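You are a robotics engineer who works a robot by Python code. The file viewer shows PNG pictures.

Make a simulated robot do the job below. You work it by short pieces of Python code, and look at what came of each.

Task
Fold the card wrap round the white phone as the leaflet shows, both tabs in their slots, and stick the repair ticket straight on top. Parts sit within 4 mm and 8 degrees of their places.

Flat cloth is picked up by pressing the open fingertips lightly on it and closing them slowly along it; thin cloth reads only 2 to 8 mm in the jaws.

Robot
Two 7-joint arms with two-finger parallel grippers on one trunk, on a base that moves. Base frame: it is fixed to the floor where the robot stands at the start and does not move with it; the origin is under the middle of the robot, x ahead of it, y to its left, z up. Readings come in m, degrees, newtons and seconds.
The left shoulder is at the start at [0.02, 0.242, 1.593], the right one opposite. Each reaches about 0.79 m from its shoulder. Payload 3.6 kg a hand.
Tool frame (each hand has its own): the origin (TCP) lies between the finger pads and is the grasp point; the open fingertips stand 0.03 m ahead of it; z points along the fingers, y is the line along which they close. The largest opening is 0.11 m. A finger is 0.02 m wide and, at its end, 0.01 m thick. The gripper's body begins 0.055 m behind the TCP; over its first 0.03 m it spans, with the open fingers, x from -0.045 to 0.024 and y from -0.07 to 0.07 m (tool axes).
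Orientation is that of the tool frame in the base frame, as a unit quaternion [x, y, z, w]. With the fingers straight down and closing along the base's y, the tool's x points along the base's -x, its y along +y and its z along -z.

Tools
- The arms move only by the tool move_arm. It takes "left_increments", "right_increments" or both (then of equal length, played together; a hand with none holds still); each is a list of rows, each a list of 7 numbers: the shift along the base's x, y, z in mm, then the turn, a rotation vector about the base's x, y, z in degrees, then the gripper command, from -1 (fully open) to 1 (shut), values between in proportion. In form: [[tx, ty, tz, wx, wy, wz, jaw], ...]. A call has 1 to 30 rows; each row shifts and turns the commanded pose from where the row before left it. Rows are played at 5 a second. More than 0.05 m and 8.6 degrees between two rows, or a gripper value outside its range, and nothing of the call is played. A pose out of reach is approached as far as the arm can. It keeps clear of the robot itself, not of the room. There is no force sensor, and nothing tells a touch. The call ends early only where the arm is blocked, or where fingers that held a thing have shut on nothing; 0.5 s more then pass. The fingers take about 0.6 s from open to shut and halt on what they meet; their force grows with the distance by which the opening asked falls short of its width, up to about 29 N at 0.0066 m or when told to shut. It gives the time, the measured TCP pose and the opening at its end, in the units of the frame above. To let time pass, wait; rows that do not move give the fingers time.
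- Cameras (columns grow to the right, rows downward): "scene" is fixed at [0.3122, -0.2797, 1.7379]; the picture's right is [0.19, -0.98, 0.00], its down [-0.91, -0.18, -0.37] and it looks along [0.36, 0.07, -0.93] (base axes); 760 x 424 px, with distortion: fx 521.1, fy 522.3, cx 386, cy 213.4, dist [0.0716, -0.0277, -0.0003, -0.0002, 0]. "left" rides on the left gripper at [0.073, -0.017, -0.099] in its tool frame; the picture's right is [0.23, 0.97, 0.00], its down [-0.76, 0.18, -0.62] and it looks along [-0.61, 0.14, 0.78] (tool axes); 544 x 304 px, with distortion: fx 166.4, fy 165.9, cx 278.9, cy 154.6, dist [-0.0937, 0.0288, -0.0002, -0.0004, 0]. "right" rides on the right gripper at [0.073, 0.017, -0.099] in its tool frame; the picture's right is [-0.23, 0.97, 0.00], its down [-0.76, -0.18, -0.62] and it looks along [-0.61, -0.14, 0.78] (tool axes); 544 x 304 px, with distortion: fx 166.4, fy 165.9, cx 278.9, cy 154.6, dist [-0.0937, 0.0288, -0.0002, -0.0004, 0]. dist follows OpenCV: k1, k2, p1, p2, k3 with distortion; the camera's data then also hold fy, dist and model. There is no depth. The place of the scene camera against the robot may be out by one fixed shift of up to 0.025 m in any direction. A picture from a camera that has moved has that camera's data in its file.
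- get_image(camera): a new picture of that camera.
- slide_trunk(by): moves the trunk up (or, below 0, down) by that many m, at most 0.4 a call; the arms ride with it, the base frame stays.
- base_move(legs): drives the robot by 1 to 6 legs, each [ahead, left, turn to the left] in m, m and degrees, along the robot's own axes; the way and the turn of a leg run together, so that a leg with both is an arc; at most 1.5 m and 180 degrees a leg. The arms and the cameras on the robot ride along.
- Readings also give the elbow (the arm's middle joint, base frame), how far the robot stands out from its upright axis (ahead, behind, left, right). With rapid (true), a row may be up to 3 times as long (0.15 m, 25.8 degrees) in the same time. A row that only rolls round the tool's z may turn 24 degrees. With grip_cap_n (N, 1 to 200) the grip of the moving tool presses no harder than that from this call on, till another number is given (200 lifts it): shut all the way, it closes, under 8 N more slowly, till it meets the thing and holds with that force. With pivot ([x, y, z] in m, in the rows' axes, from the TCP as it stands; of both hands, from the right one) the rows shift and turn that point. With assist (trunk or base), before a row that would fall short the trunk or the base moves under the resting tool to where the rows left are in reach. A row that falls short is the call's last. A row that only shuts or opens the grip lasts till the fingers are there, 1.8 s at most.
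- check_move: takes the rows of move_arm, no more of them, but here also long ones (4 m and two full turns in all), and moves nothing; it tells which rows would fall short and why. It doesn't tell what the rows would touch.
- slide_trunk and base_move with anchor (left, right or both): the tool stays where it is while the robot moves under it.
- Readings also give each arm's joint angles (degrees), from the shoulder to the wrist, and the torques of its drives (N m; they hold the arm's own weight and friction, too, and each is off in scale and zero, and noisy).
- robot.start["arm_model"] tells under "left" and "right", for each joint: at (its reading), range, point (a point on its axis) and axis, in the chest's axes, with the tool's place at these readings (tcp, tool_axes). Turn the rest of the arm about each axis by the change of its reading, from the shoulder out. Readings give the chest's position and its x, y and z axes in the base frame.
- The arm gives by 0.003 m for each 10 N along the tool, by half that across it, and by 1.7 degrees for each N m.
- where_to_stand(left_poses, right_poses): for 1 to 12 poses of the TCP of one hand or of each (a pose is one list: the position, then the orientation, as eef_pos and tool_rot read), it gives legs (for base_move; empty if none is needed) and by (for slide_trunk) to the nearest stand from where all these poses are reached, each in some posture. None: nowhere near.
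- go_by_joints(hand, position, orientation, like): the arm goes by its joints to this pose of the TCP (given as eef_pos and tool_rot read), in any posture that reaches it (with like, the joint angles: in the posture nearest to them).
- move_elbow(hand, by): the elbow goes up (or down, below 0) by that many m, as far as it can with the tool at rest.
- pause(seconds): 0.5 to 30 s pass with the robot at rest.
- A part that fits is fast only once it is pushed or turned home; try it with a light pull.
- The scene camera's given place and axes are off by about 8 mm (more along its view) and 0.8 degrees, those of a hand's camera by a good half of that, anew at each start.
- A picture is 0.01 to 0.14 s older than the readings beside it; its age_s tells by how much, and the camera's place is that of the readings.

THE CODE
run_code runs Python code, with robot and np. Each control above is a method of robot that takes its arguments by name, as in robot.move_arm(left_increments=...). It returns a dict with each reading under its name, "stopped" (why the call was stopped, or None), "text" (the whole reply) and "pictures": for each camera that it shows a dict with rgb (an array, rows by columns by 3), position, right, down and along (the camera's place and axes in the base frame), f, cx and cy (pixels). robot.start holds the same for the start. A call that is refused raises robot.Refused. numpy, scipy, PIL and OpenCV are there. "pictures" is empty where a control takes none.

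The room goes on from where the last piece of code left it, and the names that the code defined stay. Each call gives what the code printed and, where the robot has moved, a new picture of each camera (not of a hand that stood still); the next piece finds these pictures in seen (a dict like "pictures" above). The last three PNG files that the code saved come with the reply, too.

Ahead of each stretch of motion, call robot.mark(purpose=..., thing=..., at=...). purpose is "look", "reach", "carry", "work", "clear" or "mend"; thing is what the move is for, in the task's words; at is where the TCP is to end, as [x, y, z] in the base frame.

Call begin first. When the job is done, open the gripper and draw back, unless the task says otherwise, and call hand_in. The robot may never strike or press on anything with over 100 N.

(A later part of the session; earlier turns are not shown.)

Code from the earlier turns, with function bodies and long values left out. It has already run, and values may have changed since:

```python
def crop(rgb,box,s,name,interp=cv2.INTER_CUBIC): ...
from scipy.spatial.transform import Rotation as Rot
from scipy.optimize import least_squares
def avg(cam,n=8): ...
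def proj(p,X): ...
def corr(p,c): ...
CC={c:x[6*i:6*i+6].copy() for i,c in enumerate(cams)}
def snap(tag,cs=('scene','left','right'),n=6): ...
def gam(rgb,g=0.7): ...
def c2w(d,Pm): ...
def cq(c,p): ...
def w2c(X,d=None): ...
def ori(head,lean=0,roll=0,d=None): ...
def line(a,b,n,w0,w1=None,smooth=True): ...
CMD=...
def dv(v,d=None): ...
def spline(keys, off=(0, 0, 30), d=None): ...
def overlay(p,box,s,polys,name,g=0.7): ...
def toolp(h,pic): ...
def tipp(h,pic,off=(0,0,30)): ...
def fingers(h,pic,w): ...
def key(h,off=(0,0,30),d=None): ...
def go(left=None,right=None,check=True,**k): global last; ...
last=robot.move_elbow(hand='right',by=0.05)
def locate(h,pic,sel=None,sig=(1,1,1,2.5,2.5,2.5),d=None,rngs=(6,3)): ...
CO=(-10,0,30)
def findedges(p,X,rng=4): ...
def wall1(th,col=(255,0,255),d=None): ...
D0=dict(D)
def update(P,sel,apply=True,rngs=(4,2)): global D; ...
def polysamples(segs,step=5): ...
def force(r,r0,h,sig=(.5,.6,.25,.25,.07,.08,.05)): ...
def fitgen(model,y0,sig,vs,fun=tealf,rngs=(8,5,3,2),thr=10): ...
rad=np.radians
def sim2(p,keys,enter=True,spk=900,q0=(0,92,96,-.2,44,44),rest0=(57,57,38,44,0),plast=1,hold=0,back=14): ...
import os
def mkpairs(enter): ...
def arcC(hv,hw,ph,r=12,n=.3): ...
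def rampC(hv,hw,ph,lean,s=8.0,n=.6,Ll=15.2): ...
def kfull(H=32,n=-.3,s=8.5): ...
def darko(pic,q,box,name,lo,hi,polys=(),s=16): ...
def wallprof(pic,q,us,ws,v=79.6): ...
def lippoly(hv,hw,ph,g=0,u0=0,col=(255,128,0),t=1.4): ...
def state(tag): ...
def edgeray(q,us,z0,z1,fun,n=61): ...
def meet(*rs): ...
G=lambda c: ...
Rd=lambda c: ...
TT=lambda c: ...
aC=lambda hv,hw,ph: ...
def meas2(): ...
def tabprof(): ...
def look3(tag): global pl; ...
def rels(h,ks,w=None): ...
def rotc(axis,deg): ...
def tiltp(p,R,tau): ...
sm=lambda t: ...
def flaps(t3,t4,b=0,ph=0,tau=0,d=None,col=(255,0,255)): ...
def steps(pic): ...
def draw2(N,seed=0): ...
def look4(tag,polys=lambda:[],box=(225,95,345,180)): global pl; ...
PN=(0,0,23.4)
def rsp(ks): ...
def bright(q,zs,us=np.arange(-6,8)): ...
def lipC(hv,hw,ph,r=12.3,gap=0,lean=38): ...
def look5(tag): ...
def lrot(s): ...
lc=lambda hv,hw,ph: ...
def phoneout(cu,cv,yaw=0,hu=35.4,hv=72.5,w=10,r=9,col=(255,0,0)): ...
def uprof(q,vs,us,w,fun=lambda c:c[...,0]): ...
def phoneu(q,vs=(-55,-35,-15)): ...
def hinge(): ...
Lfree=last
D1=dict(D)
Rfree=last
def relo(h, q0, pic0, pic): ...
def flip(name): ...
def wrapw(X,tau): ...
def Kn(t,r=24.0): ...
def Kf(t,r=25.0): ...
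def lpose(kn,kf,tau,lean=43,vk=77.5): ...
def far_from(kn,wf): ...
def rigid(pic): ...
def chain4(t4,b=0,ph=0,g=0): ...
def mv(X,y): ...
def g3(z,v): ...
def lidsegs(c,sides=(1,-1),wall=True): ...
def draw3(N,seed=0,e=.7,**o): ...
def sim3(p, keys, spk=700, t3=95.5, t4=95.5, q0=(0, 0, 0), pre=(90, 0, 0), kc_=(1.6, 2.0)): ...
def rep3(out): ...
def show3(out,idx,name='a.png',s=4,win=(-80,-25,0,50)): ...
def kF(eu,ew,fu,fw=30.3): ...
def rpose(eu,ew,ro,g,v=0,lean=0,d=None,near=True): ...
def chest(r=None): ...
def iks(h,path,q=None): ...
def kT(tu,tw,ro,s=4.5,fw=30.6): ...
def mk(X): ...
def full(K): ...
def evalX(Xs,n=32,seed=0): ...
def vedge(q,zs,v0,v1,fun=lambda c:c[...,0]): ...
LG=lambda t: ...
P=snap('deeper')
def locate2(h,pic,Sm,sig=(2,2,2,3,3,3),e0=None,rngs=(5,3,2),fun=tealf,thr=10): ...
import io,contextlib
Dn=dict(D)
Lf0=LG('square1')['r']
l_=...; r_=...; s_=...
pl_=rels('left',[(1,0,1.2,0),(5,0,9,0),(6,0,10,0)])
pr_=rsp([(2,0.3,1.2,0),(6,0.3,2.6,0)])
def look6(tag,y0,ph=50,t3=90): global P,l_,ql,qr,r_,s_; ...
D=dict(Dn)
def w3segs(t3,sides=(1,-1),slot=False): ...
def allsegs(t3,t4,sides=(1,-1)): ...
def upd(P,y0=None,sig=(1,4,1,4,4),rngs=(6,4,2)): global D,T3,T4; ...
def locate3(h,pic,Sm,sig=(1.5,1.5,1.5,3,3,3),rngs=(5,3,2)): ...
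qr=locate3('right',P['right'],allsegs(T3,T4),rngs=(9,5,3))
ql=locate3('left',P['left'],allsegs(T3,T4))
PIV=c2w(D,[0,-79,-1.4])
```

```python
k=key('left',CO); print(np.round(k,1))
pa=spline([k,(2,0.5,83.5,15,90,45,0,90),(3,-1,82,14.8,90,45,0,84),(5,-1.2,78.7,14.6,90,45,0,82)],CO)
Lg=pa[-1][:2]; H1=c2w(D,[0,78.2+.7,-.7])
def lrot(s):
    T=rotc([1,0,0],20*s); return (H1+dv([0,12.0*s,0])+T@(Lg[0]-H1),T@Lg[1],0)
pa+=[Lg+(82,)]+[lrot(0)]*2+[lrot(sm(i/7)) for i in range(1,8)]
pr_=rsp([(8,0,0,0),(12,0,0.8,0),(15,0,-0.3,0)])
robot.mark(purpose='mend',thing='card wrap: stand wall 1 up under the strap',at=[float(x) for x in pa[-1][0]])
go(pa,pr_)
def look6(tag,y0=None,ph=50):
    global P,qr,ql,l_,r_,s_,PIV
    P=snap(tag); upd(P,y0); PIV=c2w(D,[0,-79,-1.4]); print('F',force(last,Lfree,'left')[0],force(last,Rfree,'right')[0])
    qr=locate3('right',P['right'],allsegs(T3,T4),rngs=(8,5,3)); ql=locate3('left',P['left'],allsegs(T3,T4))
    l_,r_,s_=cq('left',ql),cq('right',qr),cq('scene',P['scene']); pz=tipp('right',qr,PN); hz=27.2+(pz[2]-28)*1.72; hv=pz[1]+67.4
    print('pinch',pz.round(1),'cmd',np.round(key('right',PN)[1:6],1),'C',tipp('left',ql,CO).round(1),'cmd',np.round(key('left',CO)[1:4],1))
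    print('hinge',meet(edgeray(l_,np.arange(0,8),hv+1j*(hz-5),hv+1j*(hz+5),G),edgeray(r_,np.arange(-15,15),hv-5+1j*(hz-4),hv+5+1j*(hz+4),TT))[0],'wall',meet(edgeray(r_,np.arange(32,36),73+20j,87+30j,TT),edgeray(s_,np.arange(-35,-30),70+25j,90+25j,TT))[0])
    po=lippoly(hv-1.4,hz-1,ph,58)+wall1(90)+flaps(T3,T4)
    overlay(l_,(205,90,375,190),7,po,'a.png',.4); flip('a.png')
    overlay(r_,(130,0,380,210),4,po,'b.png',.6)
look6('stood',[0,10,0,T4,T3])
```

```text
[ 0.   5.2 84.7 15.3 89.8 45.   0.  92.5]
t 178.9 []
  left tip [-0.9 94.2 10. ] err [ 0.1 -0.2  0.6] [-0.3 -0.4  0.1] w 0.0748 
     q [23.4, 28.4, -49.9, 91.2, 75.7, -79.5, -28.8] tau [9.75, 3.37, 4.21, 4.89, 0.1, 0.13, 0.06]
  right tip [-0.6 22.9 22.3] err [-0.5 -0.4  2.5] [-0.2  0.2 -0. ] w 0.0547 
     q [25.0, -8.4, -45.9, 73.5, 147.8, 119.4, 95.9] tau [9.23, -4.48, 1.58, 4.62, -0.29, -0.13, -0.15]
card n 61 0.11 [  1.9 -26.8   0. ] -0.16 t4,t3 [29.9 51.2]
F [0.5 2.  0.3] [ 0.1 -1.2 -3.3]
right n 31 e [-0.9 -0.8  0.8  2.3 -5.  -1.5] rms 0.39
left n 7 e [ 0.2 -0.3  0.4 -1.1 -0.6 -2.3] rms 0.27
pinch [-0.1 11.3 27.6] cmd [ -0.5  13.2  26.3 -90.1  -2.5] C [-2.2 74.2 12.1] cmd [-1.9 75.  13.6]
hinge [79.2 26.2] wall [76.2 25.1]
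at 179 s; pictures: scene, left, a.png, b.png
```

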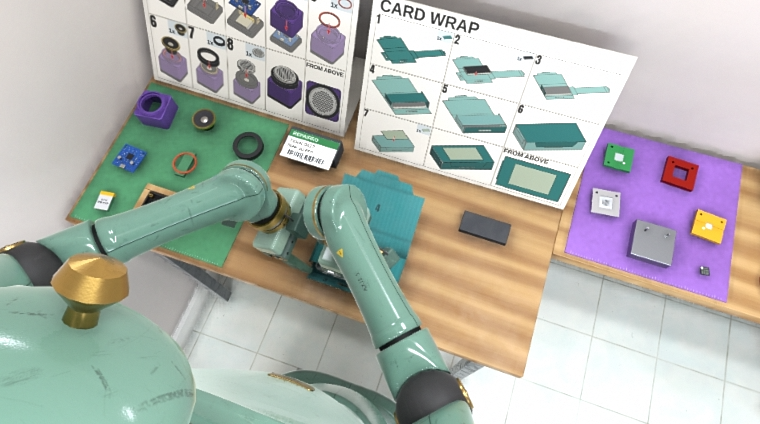

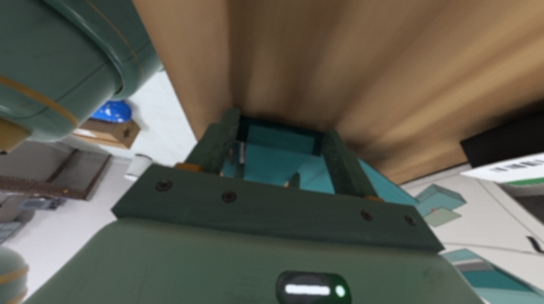

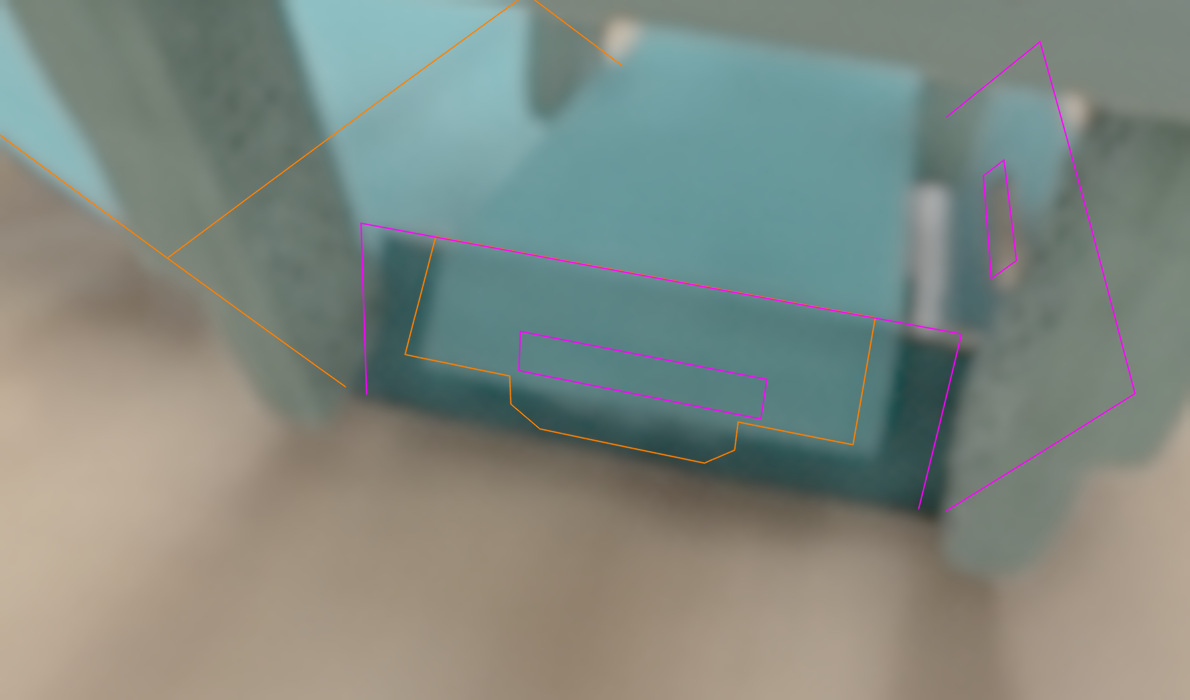

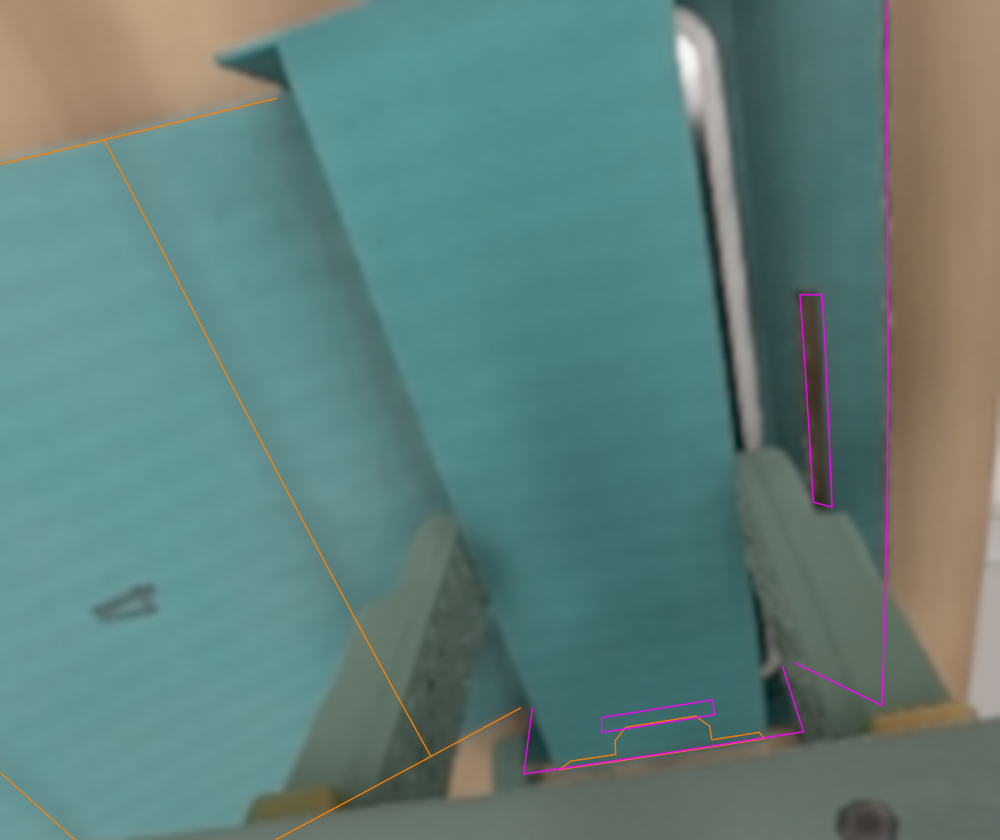

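```python
k0=key('left',CO); U0=-1.5
pa=spline([k0,(2,U0,75.5,14,90,25,0,0),(7,U0,94,22.5,90,32,0,0),(10,U0,93.5,21.5,90,33,0,0),(13,U0,*lc(78.3,25.9,51),90,35,0,0),(17,U0,*lc(77.7,31.8,60),90,38,0,0)],CO)
pa=[(p,R,w) for (p,R,_),w in zip(pa,[82]*6+[70,62,50,40]+[40]*7)]
pr_=rsp([(12,0,0,0),(13,0,1,.1),(17,0,5.6,1.6)])
robot.mark(purpose='mend',thing="strap's tab into its slot",at=[float(x) for x in pa[-1][0]])
go(pa,pr_); look6('reswing1',ph=62)
zs=80+1j*np.arange(2,22,1.); print(zs.imag); print(bright(l_,zs)); print(bright(l_,zs,np.arange(-19,-17)))
```

```text
t 183.0 []
  left tip [-3.1 95.4 15.7] err [-1.9  2.7 -0.1] [-0.1 -0.2  0.4] w 0.0402 
     q [19.3, 31.7, -44.0, 88.6, 89.0, -71.1, -46.6] tau [9.68, 3.17, 3.92, 5.6, 0.51, 0.44, 0.03]
  right tip [-1.  12.3 26.4] err [-0.5 -0.8  1.1] [-0.1  0.1  0.1] w 0.0547 
     q [23.7, -8.4, -43.9, 75.8, 147.0, 120.0, 93.8] tau [10.34, -6.7, 0.94, 5.67, -0.07, 0.13, -0.07]
card n 65 0.1 [  1.1 -27.9   0. ] 0.06 t4,t3 [29.7 39.8]
F [-0.1  0.5  1.3] [-1.3 -0.6  1. ]
right n 32 e [-2.7 -0.2  1.4  3.4 -4.3 -0.5] rms 0.56
left n 23 e [ 1.3 -0.1 -0.3 -2.9 -2.2 -0.8] rms 0.6
pinch [-0.  13.  30.6] cmd [  0.3  14.3  31.9 -90.3  -0.9] C [-0.5 84.9 20.8] cmd [-0.4 85.9 22. ]
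hinge [80.5 31.9] wall [81.9 24.8]
[ 2.  3.  4.  5.  6.  7.  8.  9. 10. 11. 12. 13. 14. 15. 16. 17. 18. 19. 20. 21.]
[ 9.  9. 11. 12. 13. 12. 11. 10. 11. 15. 18. 19. 20. 24. 31. 36. 38. 38. 39. 39.]
[ 9. 10. 11. 13. 15. 17. 17. 17. 16. 15. 14. 13. 14. 19. 27. 32. 34. 35. 36. 38.]
at 183 s; pictures: scene, right, left, a.png, b.png
```

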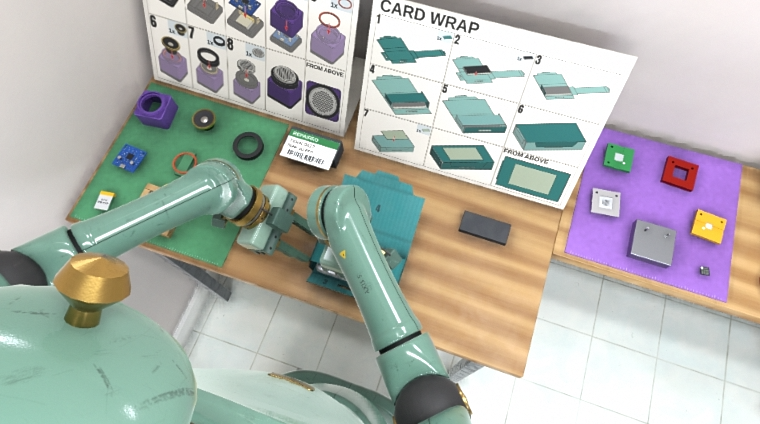

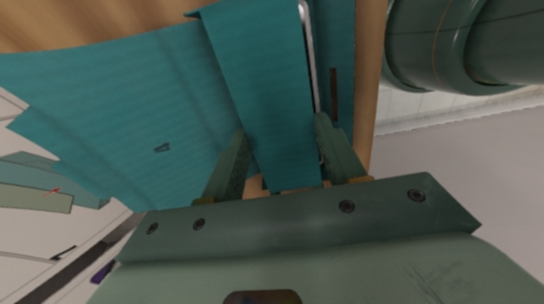

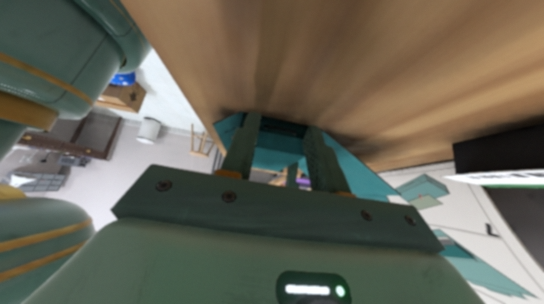

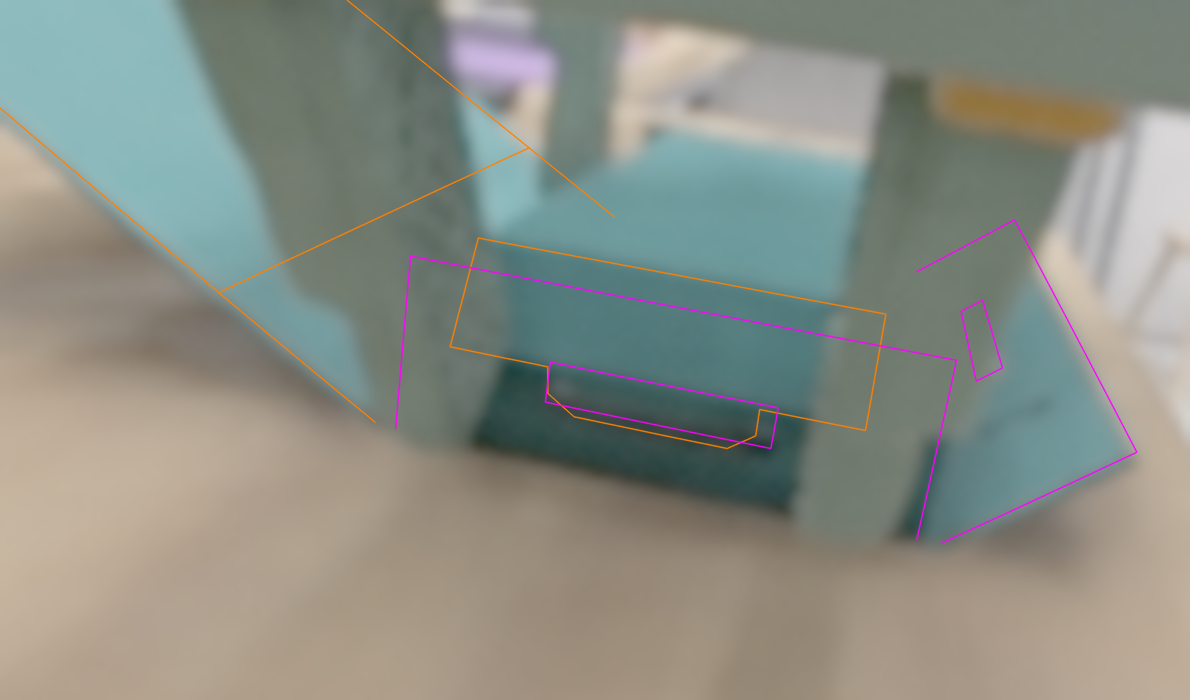

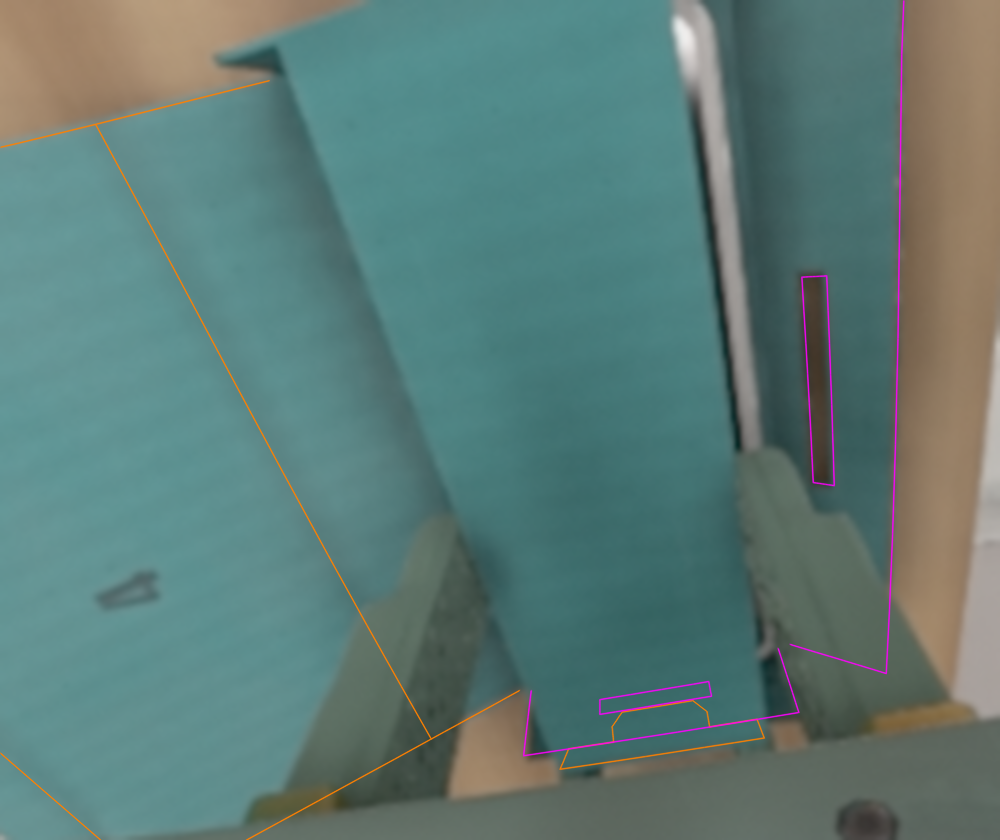

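```python
pa=spline([key('left',CO),(3,-.4,*lc(79.3,30.6,82),90,38,0,40),(6,-.4,*lc(78.6,27.9,90),90,38,0,40),(9,-.4,75.6,16.0,90,38,0,40)],CO)
pr_=rsp([(3,-.3,-.6,0),(6,-1.2,-2.9,-.8),(9,-2.8,-6.6,-1.5)])
robot.mark(purpose='mend',thing="press the strap's tab home in its slot",at=[float(x) for x in pa[-1][0]])
go(pa,pr_); look6('reswing2',ph=90)
zs=79+1j*np.arange(2,22,1.); print(zs.imag); print(bright(l_,zs)); print(bright(l_,zs,np.arange(-19,-17)))
pl=avg('left',10); crop(gam(pl['rgb'][::-1,::-1],.35),(544-330,304-170,544-230,304-100),12,'c.png')
```

```text
t 185.3 []
  left tip [-1.4 87.4  9.9] err [-1.1  3.8  0. ] [ 0.  -0.2  0.1] w 0.0402 
     q [19.4, 30.2, -44.6, 87.0, 87.6, -70.3, -47.0] tau [9.53, -0.4, 2.97, 6.54, 1.0, 0.99, 0.0]
  right tip [-1.  11.8 22.3] err [-1.3  0.7  3.5] [-0.2  0.   0.1] w 0.0547 
     q [24.7, -8.1, -45.6, 74.2, 147.4, 119.7, 95.3] tau [8.11, -4.99, 0.64, 4.34, 0.16, 0.16, -0.07]
card n 64 0.08 [  1.3 -31.6   0. ] 0.03 t4,t3 [29.9 39.6]
F [ 1.  -5.5 -1. ] [-1.6  0.1 -4.7]
right n 31 e [-1.3 -1.2  0.7  0.9 -4.4 -1.8] rms 0.38
left n 22 e [ 0.9 -0.5 -1.2 -2.6 -1.1 -0.5] rms 0.57
pinch [-0.2 14.6 27.3] cmd [  0.1  15.1  25.3 -90.3  -2.4] C [-1.  82.4 15. ] cmd [-0.6 79.2 16. ]
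hinge [81.8 26.6] wall [67.9 36.6]
[ 2.  3.  4.  5.  6.  7.  8.  9. 10. 11. 12. 13. 14. 15. 16. 17. 18. 19. 20. 21.]
[ 8.  9.  9. 10. 11. 11. 10.  9. 11. 16. 20. 22. 23. 23. 23. 24. 24. 25. 25. 25.]
[ 6.  7.  7.  8.  8.  8.  8.  9. 12. 18. 20. 21. 22. 22. 23. 23. 23. 24. 24. 24.]
at 185 s; pictures: scene, right, left, a.png, b.png, c.png
```

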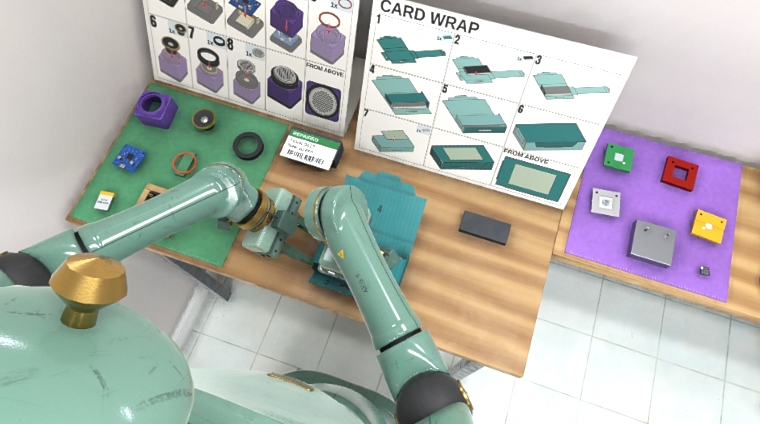

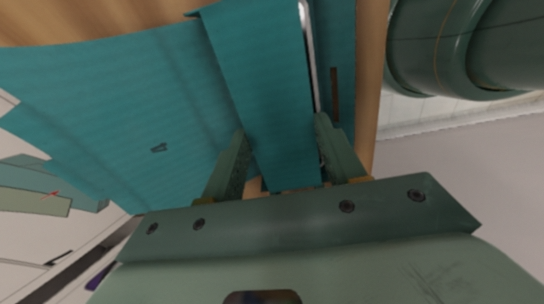

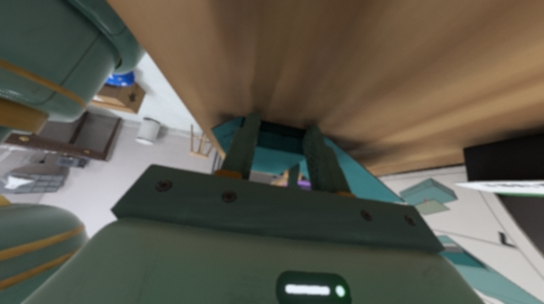

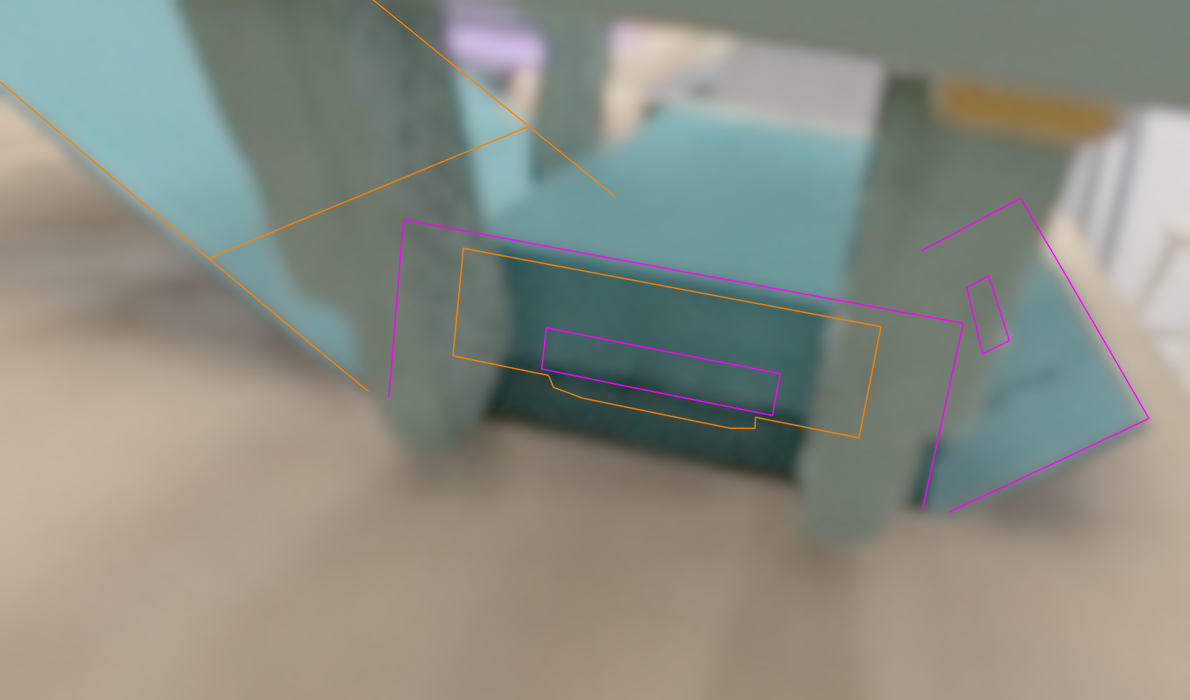

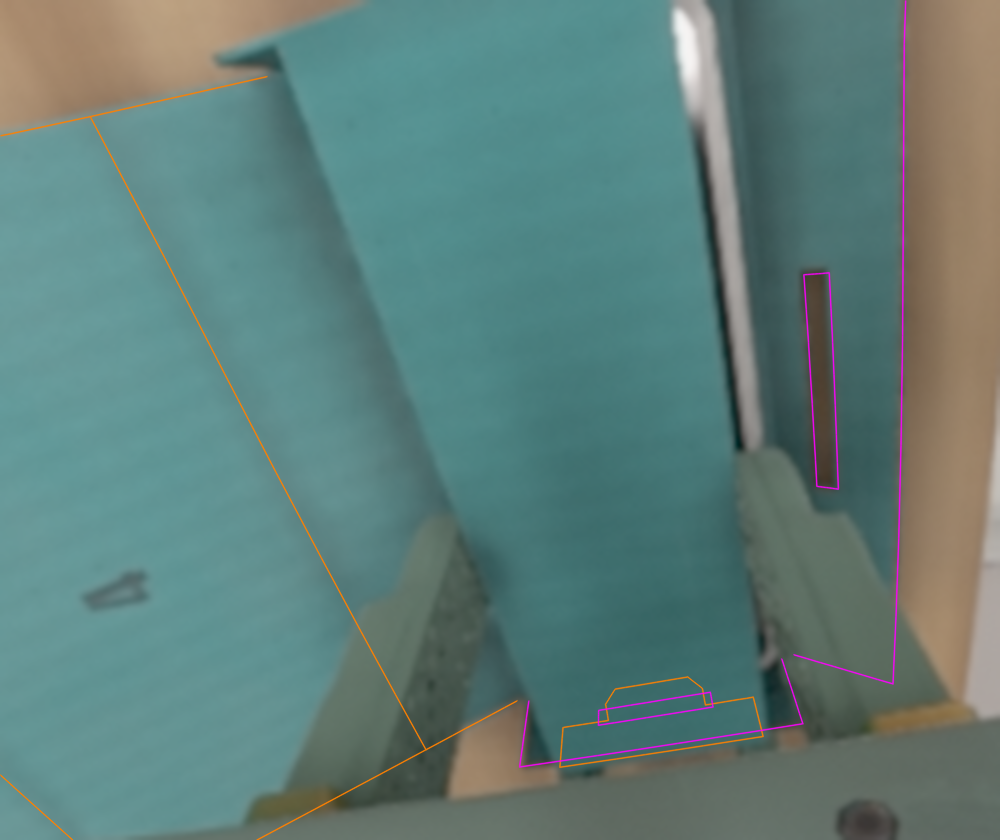

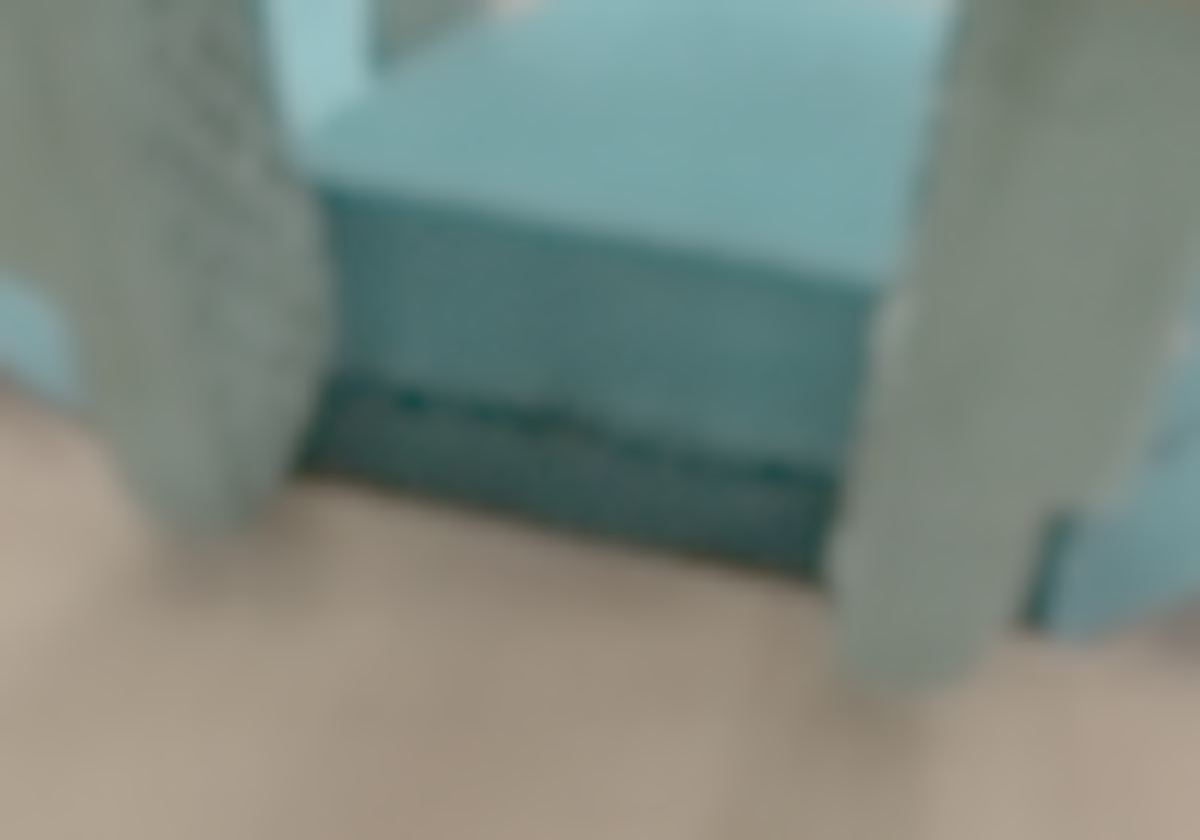

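```python
pa=rels('left',[(2,0.3,-.2,.3),(6,.5,-4.4,1.3)]); pr_=rels('right',[(2,0,-.3,-3.8),(6,0.3,-2.2,-4.5)])
go(pa,pr_); look6('rehome',ph=93)
print(bright(l_,zs)); print(bright(l_,zs,np.arange(-19,-17)))
pl=avg('left',10); h1=LG('home1')['P']['left']
f_=lambda p:gam(p['rgb'][::-1,::-1],.35)[304-165:304-105,544-320:544-240]
crop(np.vstack([f_(h1),f_(pl)]),(0,0,80,120),9,'c.png'); os.remove('b.png')
```

```text
t 186.9 []
  left tip [-0.8 90.8 11.8] err [-0.9  7.8  0.8] [ 0.5 -0.4  0.2] w 0.0402 
     q [19.8, 30.1, -44.8, 87.3, 87.0, -70.7, -45.9] tau [10.05, -3.51, 2.35, 9.11, 1.94, 1.73, 0.09]
  right tip [-1.2 15.3 22.3] err [-1.6  2.8  8. ] [-0.2  0.   0.1] w 0.0547 
     q [24.6, -8.2, -45.3, 74.1, 147.3, 119.5, 95.1] tau [4.33, -3.32, 0.11, 1.69, 0.31, -0.42, -0.04]
card n 64 0.08 [  1.3 -31.8   0. ] 0.04 t4,t3 [29.9 39.7]
F [  0.7 -10.9   1.2] [  1.1   3.3 -18.1]
right n 30 e [-1.3 -1.3  0.6  1.3 -4.1 -2.1] rms 0.27
left n 24 e [ 0.1 -0.  -0.9 -1.5 -0.5 -1.3] rms 0.54
pinch [-0.2 14.6 27.3] cmd [  0.4  13.2  20.8 -90.3  -2.4] C [-0.7 81.3 16.2] cmd [-0.1 75.1 17.3]
hinge [82.1 26.4] wall [79.  26.2]
[ 9. 10. 12. 13. 14. 13. 11.  9. 10. 13. 17. 18. 18. 18. 18. 19. 19. 20. 20. 20.]
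[ 8.  8.  9. 10. 10. 11. 11. 11. 12. 14. 15. 15. 16. 17. 18. 18. 19. 19. 19. 19.]
at 187 s; pictures: scene, a.png, c.png
```

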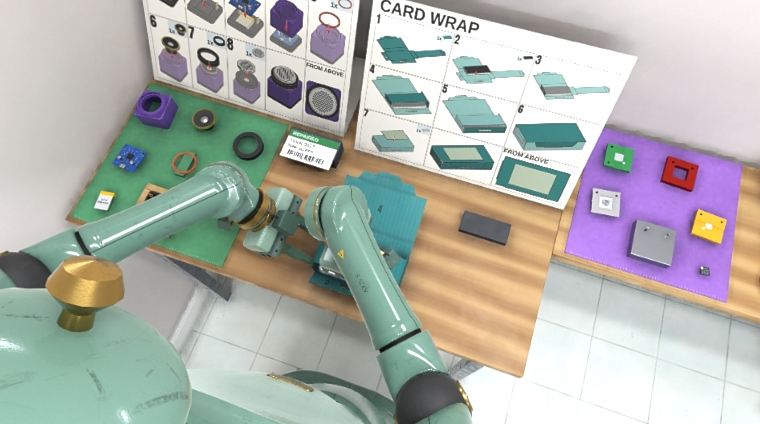

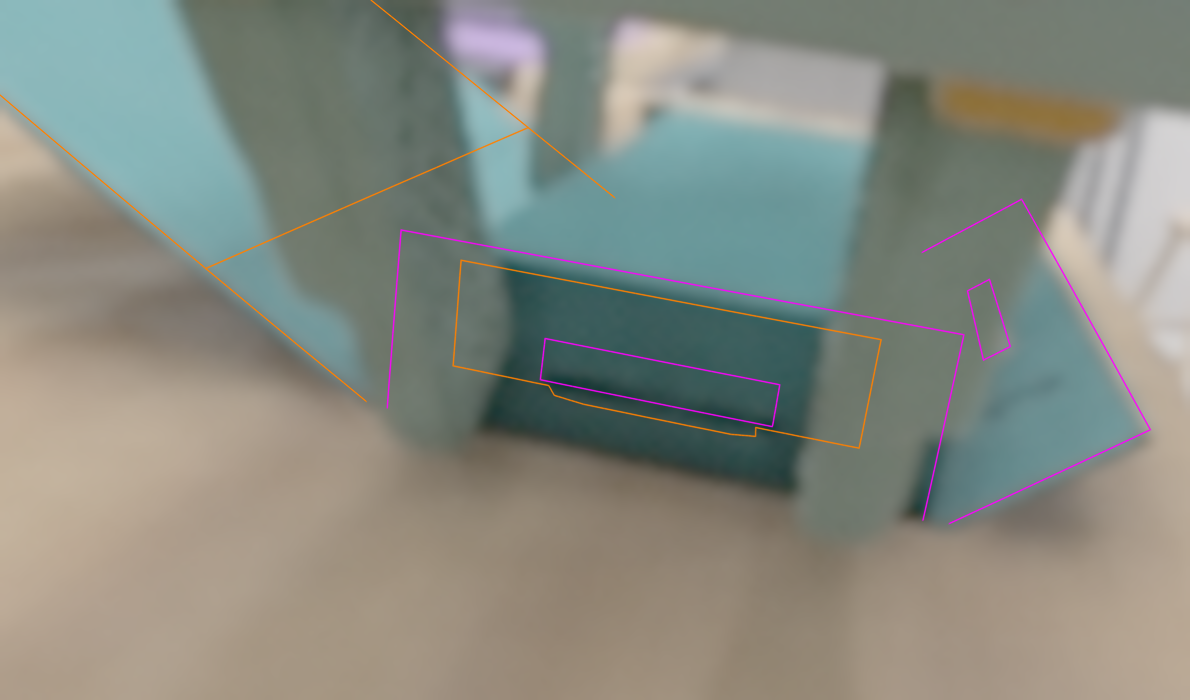

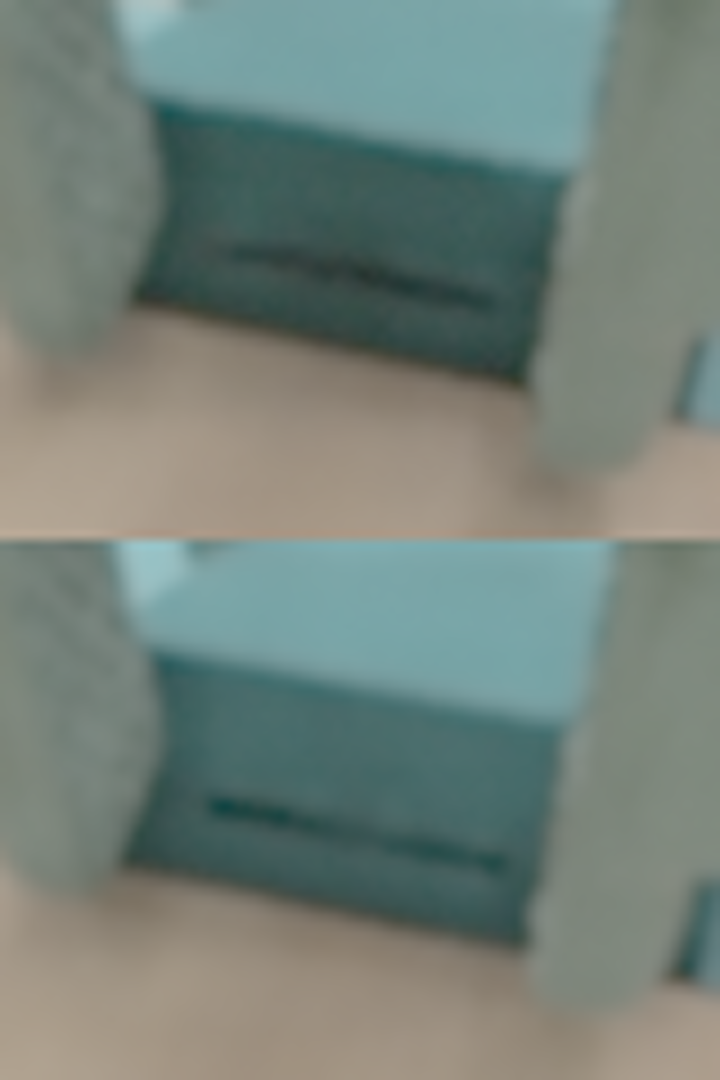

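```python
k=key('left',CO)
pa=spline([k,(2,k[1],84,17.3,90,38,0,40),(3,k[1]-1,86.5,17.8,90,39,0,40),(7,-6,87,20,90,45,0,110)],CO)
pr_=rsp([(2,1.2,1.5,0),(5,2.1,7,0)])
robot.mark(purpose='reach',thing='card wrap: walls 3 and 4',at=[float(x) for x in pa[-1][0]])
go(pa,pr_); look6('refree',ph=93)
pl=avg('left',10); crop(gam(pl['rgb'][::-1,::-1],.35),(544-340,304-170,544-220,304-90),10,'c.png'); os.remove('b.png')
```

```text
t 188.7 []
  left tip [-6.1 94.9 10.9] err [-0.2  0.9 -2.1] [-0.2 -0.   0.2] w 0.1099 
     q [16.8, 31.1, -41.1, 84.6, 96.8, -68.1, -57.5] tau [8.48, 2.78, 3.84, 5.24, 0.58, 0.31, 0.01]
  right tip [-1.3 15.9 24.5] err [-1.7  0.8  3.2] [ 0.2 -0.1  0.2] w 0.0547 
     q [24.2, -8.1, -45.2, 74.9, 147.2, 119.7, 94.9] tau [10.56, -6.37, 1.14, 5.7, -0.26, 0.09, -0.05]
card n 64 0.08 [  0.7 -31.8   0. ] -0.01 t4,t3 [30.1 39.2]
F [-0.8  0.6  1. ] [-1.  -1.5  1.6]
right n 30 e [-1.4 -1.2  0.3  2.3 -3.5 -2.6] rms 0.32
left n 7 e [ 1.5  0.7  0.3  1.1 -2.4 -1.3] rms 0.58
pinch [-0.3 14.6 27.6] cmd [  1.   15.3  27.8 -90.2  -2.4] C [-3.9 87.8 18.2] cmd [-5.4 87.  20. ]
hinge [82.1 27.1] wall [80.3 25. ]
at 189 s; pictures: scene, left, a.png, c.png
```

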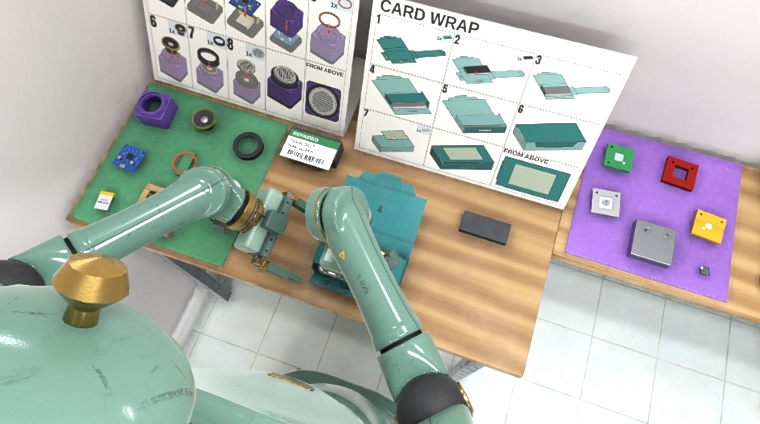

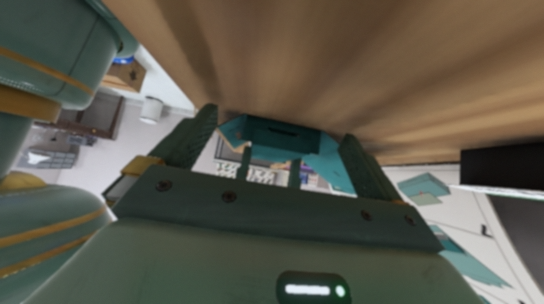

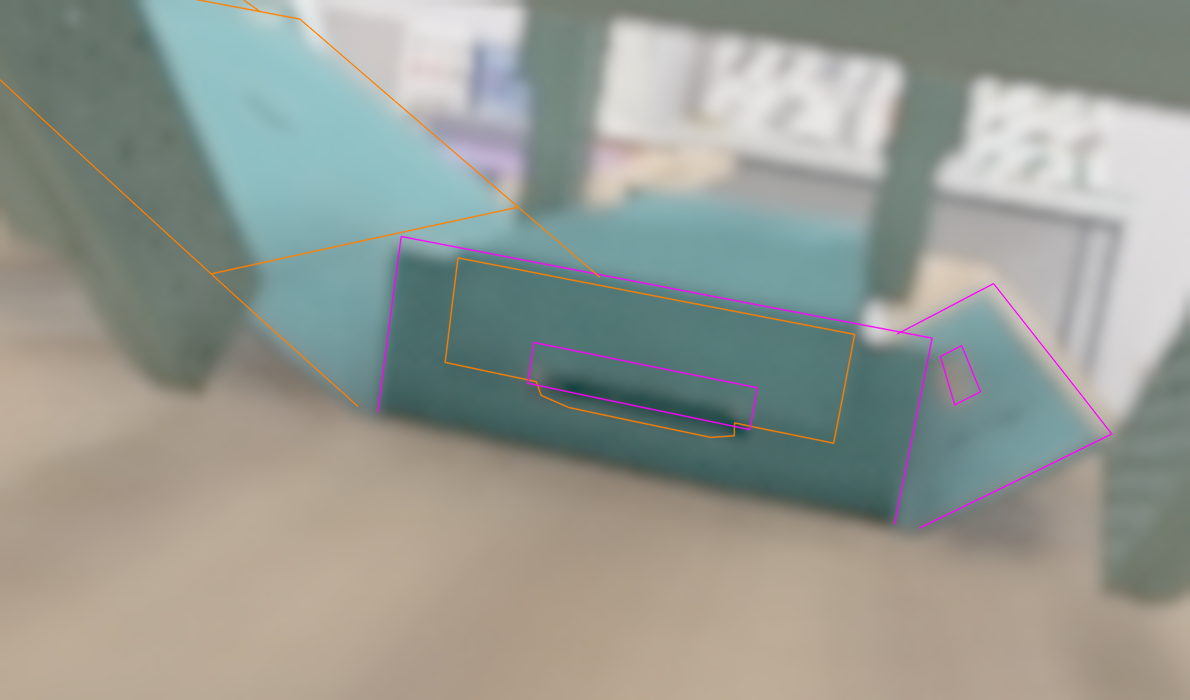

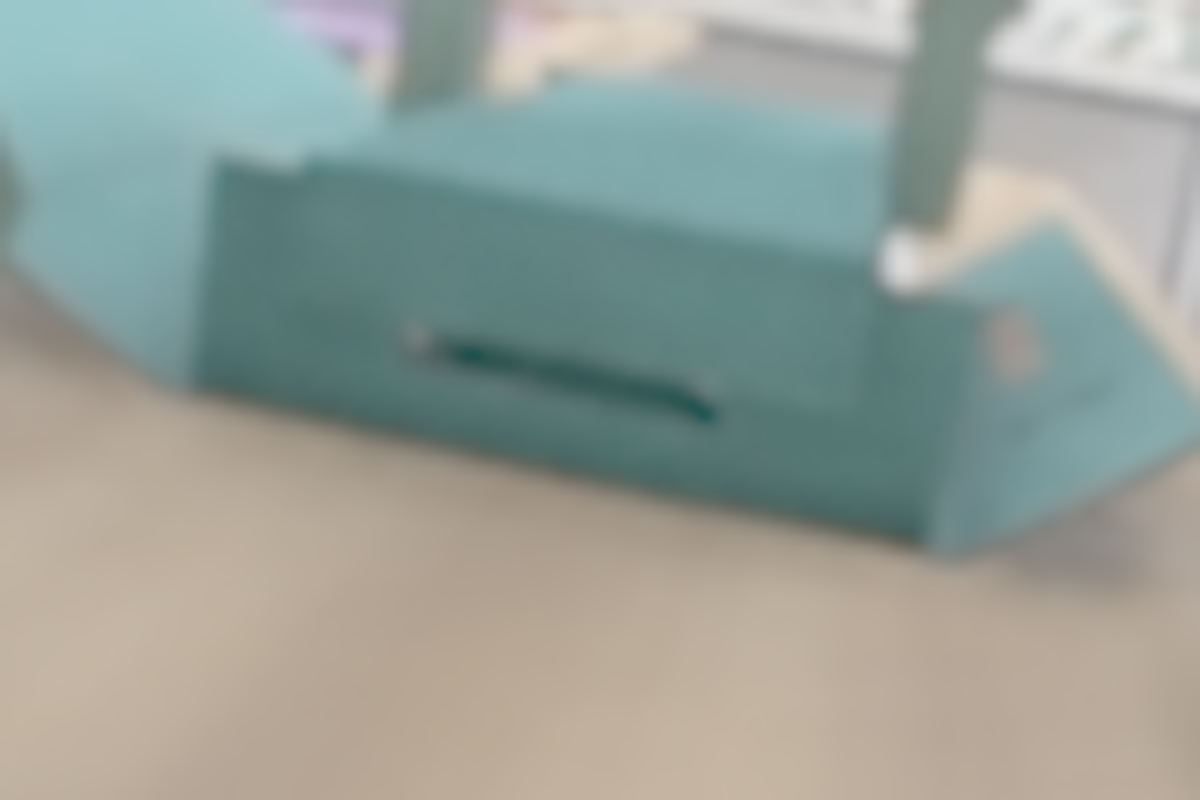

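```python
D1=dict(D); PIV=c2w(D,[0,-79,-1.4]); R0=CMD['right']; QR0=qr; Rfree=last; Lfree=last
SK=19.0; LB=np.array([0,0,-1.0])
def lpose(kn,kf,tau,lean=45,vk=77.9,yaw=0):
    g=abs(kf-kn); ro=-np.degrees(np.angle(kf-kn))
    ax=rotc([1,0,0],tau)@dv([0,1,0])*1000
    R=Rot.from_rotvec(ax*rad(ro)).as_matrix()@ori(90+yaw,lean,0,D1)
    p=wrapw([kn.real,vk,kn.imag],tau)-R@np.array([-10,-g/2,30-SK])/1000-dv(LB)
    return p,R,g
def far_from(kn,wf,g=109.): return complex(kn.real+np.sqrt(g**2-(kn.imag-wf)**2),wf)
TA=9.2; p0=lpose(Kn(37,25.3),far_from(Kn(37,25.3),4),TA,yaw=2.5)
pre=(p0[0]+dv([0,21,0.5]),p0[1])
pl_=line(CMD['left'],pre,5,110)+line(pre,p0[:2],5,110)
pr_=[tiltp(*R0,9.8*sm(i/6))+(0,) for i in range(1,7)]
for p,R,w in pl_[4:]: print([(w2c(p+R@np.array(o)/1000,D1)+LB).round(1).tolist() for o in((-10,-54.5,30),(-10,54.5,30),(10,64,30),(73,-17,-99))])
robot.mark(purpose='reach',thing='card wrap: get under walls 3 and 4',at=[float(x) for x in pl_[-1][0]])
go(pl_,pr_)
P=snap('under2'); print(force(last,Rfree,'right')[0],force(last,Lfree,'left')[0])
def shear(P,t4): return round(-77.9-vedge(rigid(P['right']),41.2+np.arange(8,26)*np.exp(1j*rad(t4)),-86,-72),1)
print('shear change',shear(P,30),'was',shear(LG('refree')['P'],30))
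EL=np.array([.6,0,.3,-.7,-1,-1.5])/1000
def views(t3,t4,tau):
    q=corr(P['left'],EL); po=flaps(t3,t4,tau=tau)+fingers('left',q,last['left_grip_width']*1000)
    overlay(cq('left',q),(190,85,420,190),6,po,'a.png',.45); flip('a.png')
    overlay(cq('scene',P['scene']),(260,160,450,310),6,po,'b.png',.7)
views(39,30,TA)
```

```text
[[-62.3, 81.0, 25.9], [46.1, 87.3, 16.1], [53.5, 102.0, 1.2], [-30.7, 232.9, 55.6]]
[[-62.3, 78.0, 25.8], [46.1, 84.4, 16.0], [53.5, 99.0, 1.1], [-30.7, 229.9, 55.5]]
[[-62.3, 73.2, 25.7], [46.1, 79.6, 15.9], [53.5, 94.2, 1.0], [-30.7, 225.1, 55.4]]
[[-62.3, 67.8, 25.6], [46.1, 74.1, 15.8], [53.5, 88.8, 0.9], [-30.7, 219.7, 55.3]]
[[-62.3, 63.0, 25.5], [46.1, 69.3, 15.7], [53.5, 84.0, 0.8], [-30.7, 214.9, 55.2]]
[[-62.3, 60.0, 25.4], [46.1, 66.3, 15.6], [53.5, 81.0, 0.7], [-30.7, 211.9, 55.1]]
t 191.2 []
  left tip [-9.  71.6 14.9] err [-0.1  1.3  0.4] [-0.1 -0.3  0.2] w 0.1099 
     q [18.1, 29.0, -43.5, 85.0, 94.7, -68.2, -48.4] tau [8.57, 2.2, 3.57, 5.79, 0.46, 0.47, 0.02]
  right tip [-1.1  8.1 37.6] err [-2.  -1.7  0.7] [0.1 0.1 0.3] w 0.0547 
     q [18.4, -6.7, -36.0, 84.2, 149.7, 118.5, 87.7] tau [9.66, -5.42, 0.66, 5.8, 0.09, 0.05, -0.04]
[ 0.   2.  -1.5] [ 1.  -1.6 -1.4]
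shear change -0.0 was -0.2
at 191 s; pictures: scene, right, left, a.png, b.png
```

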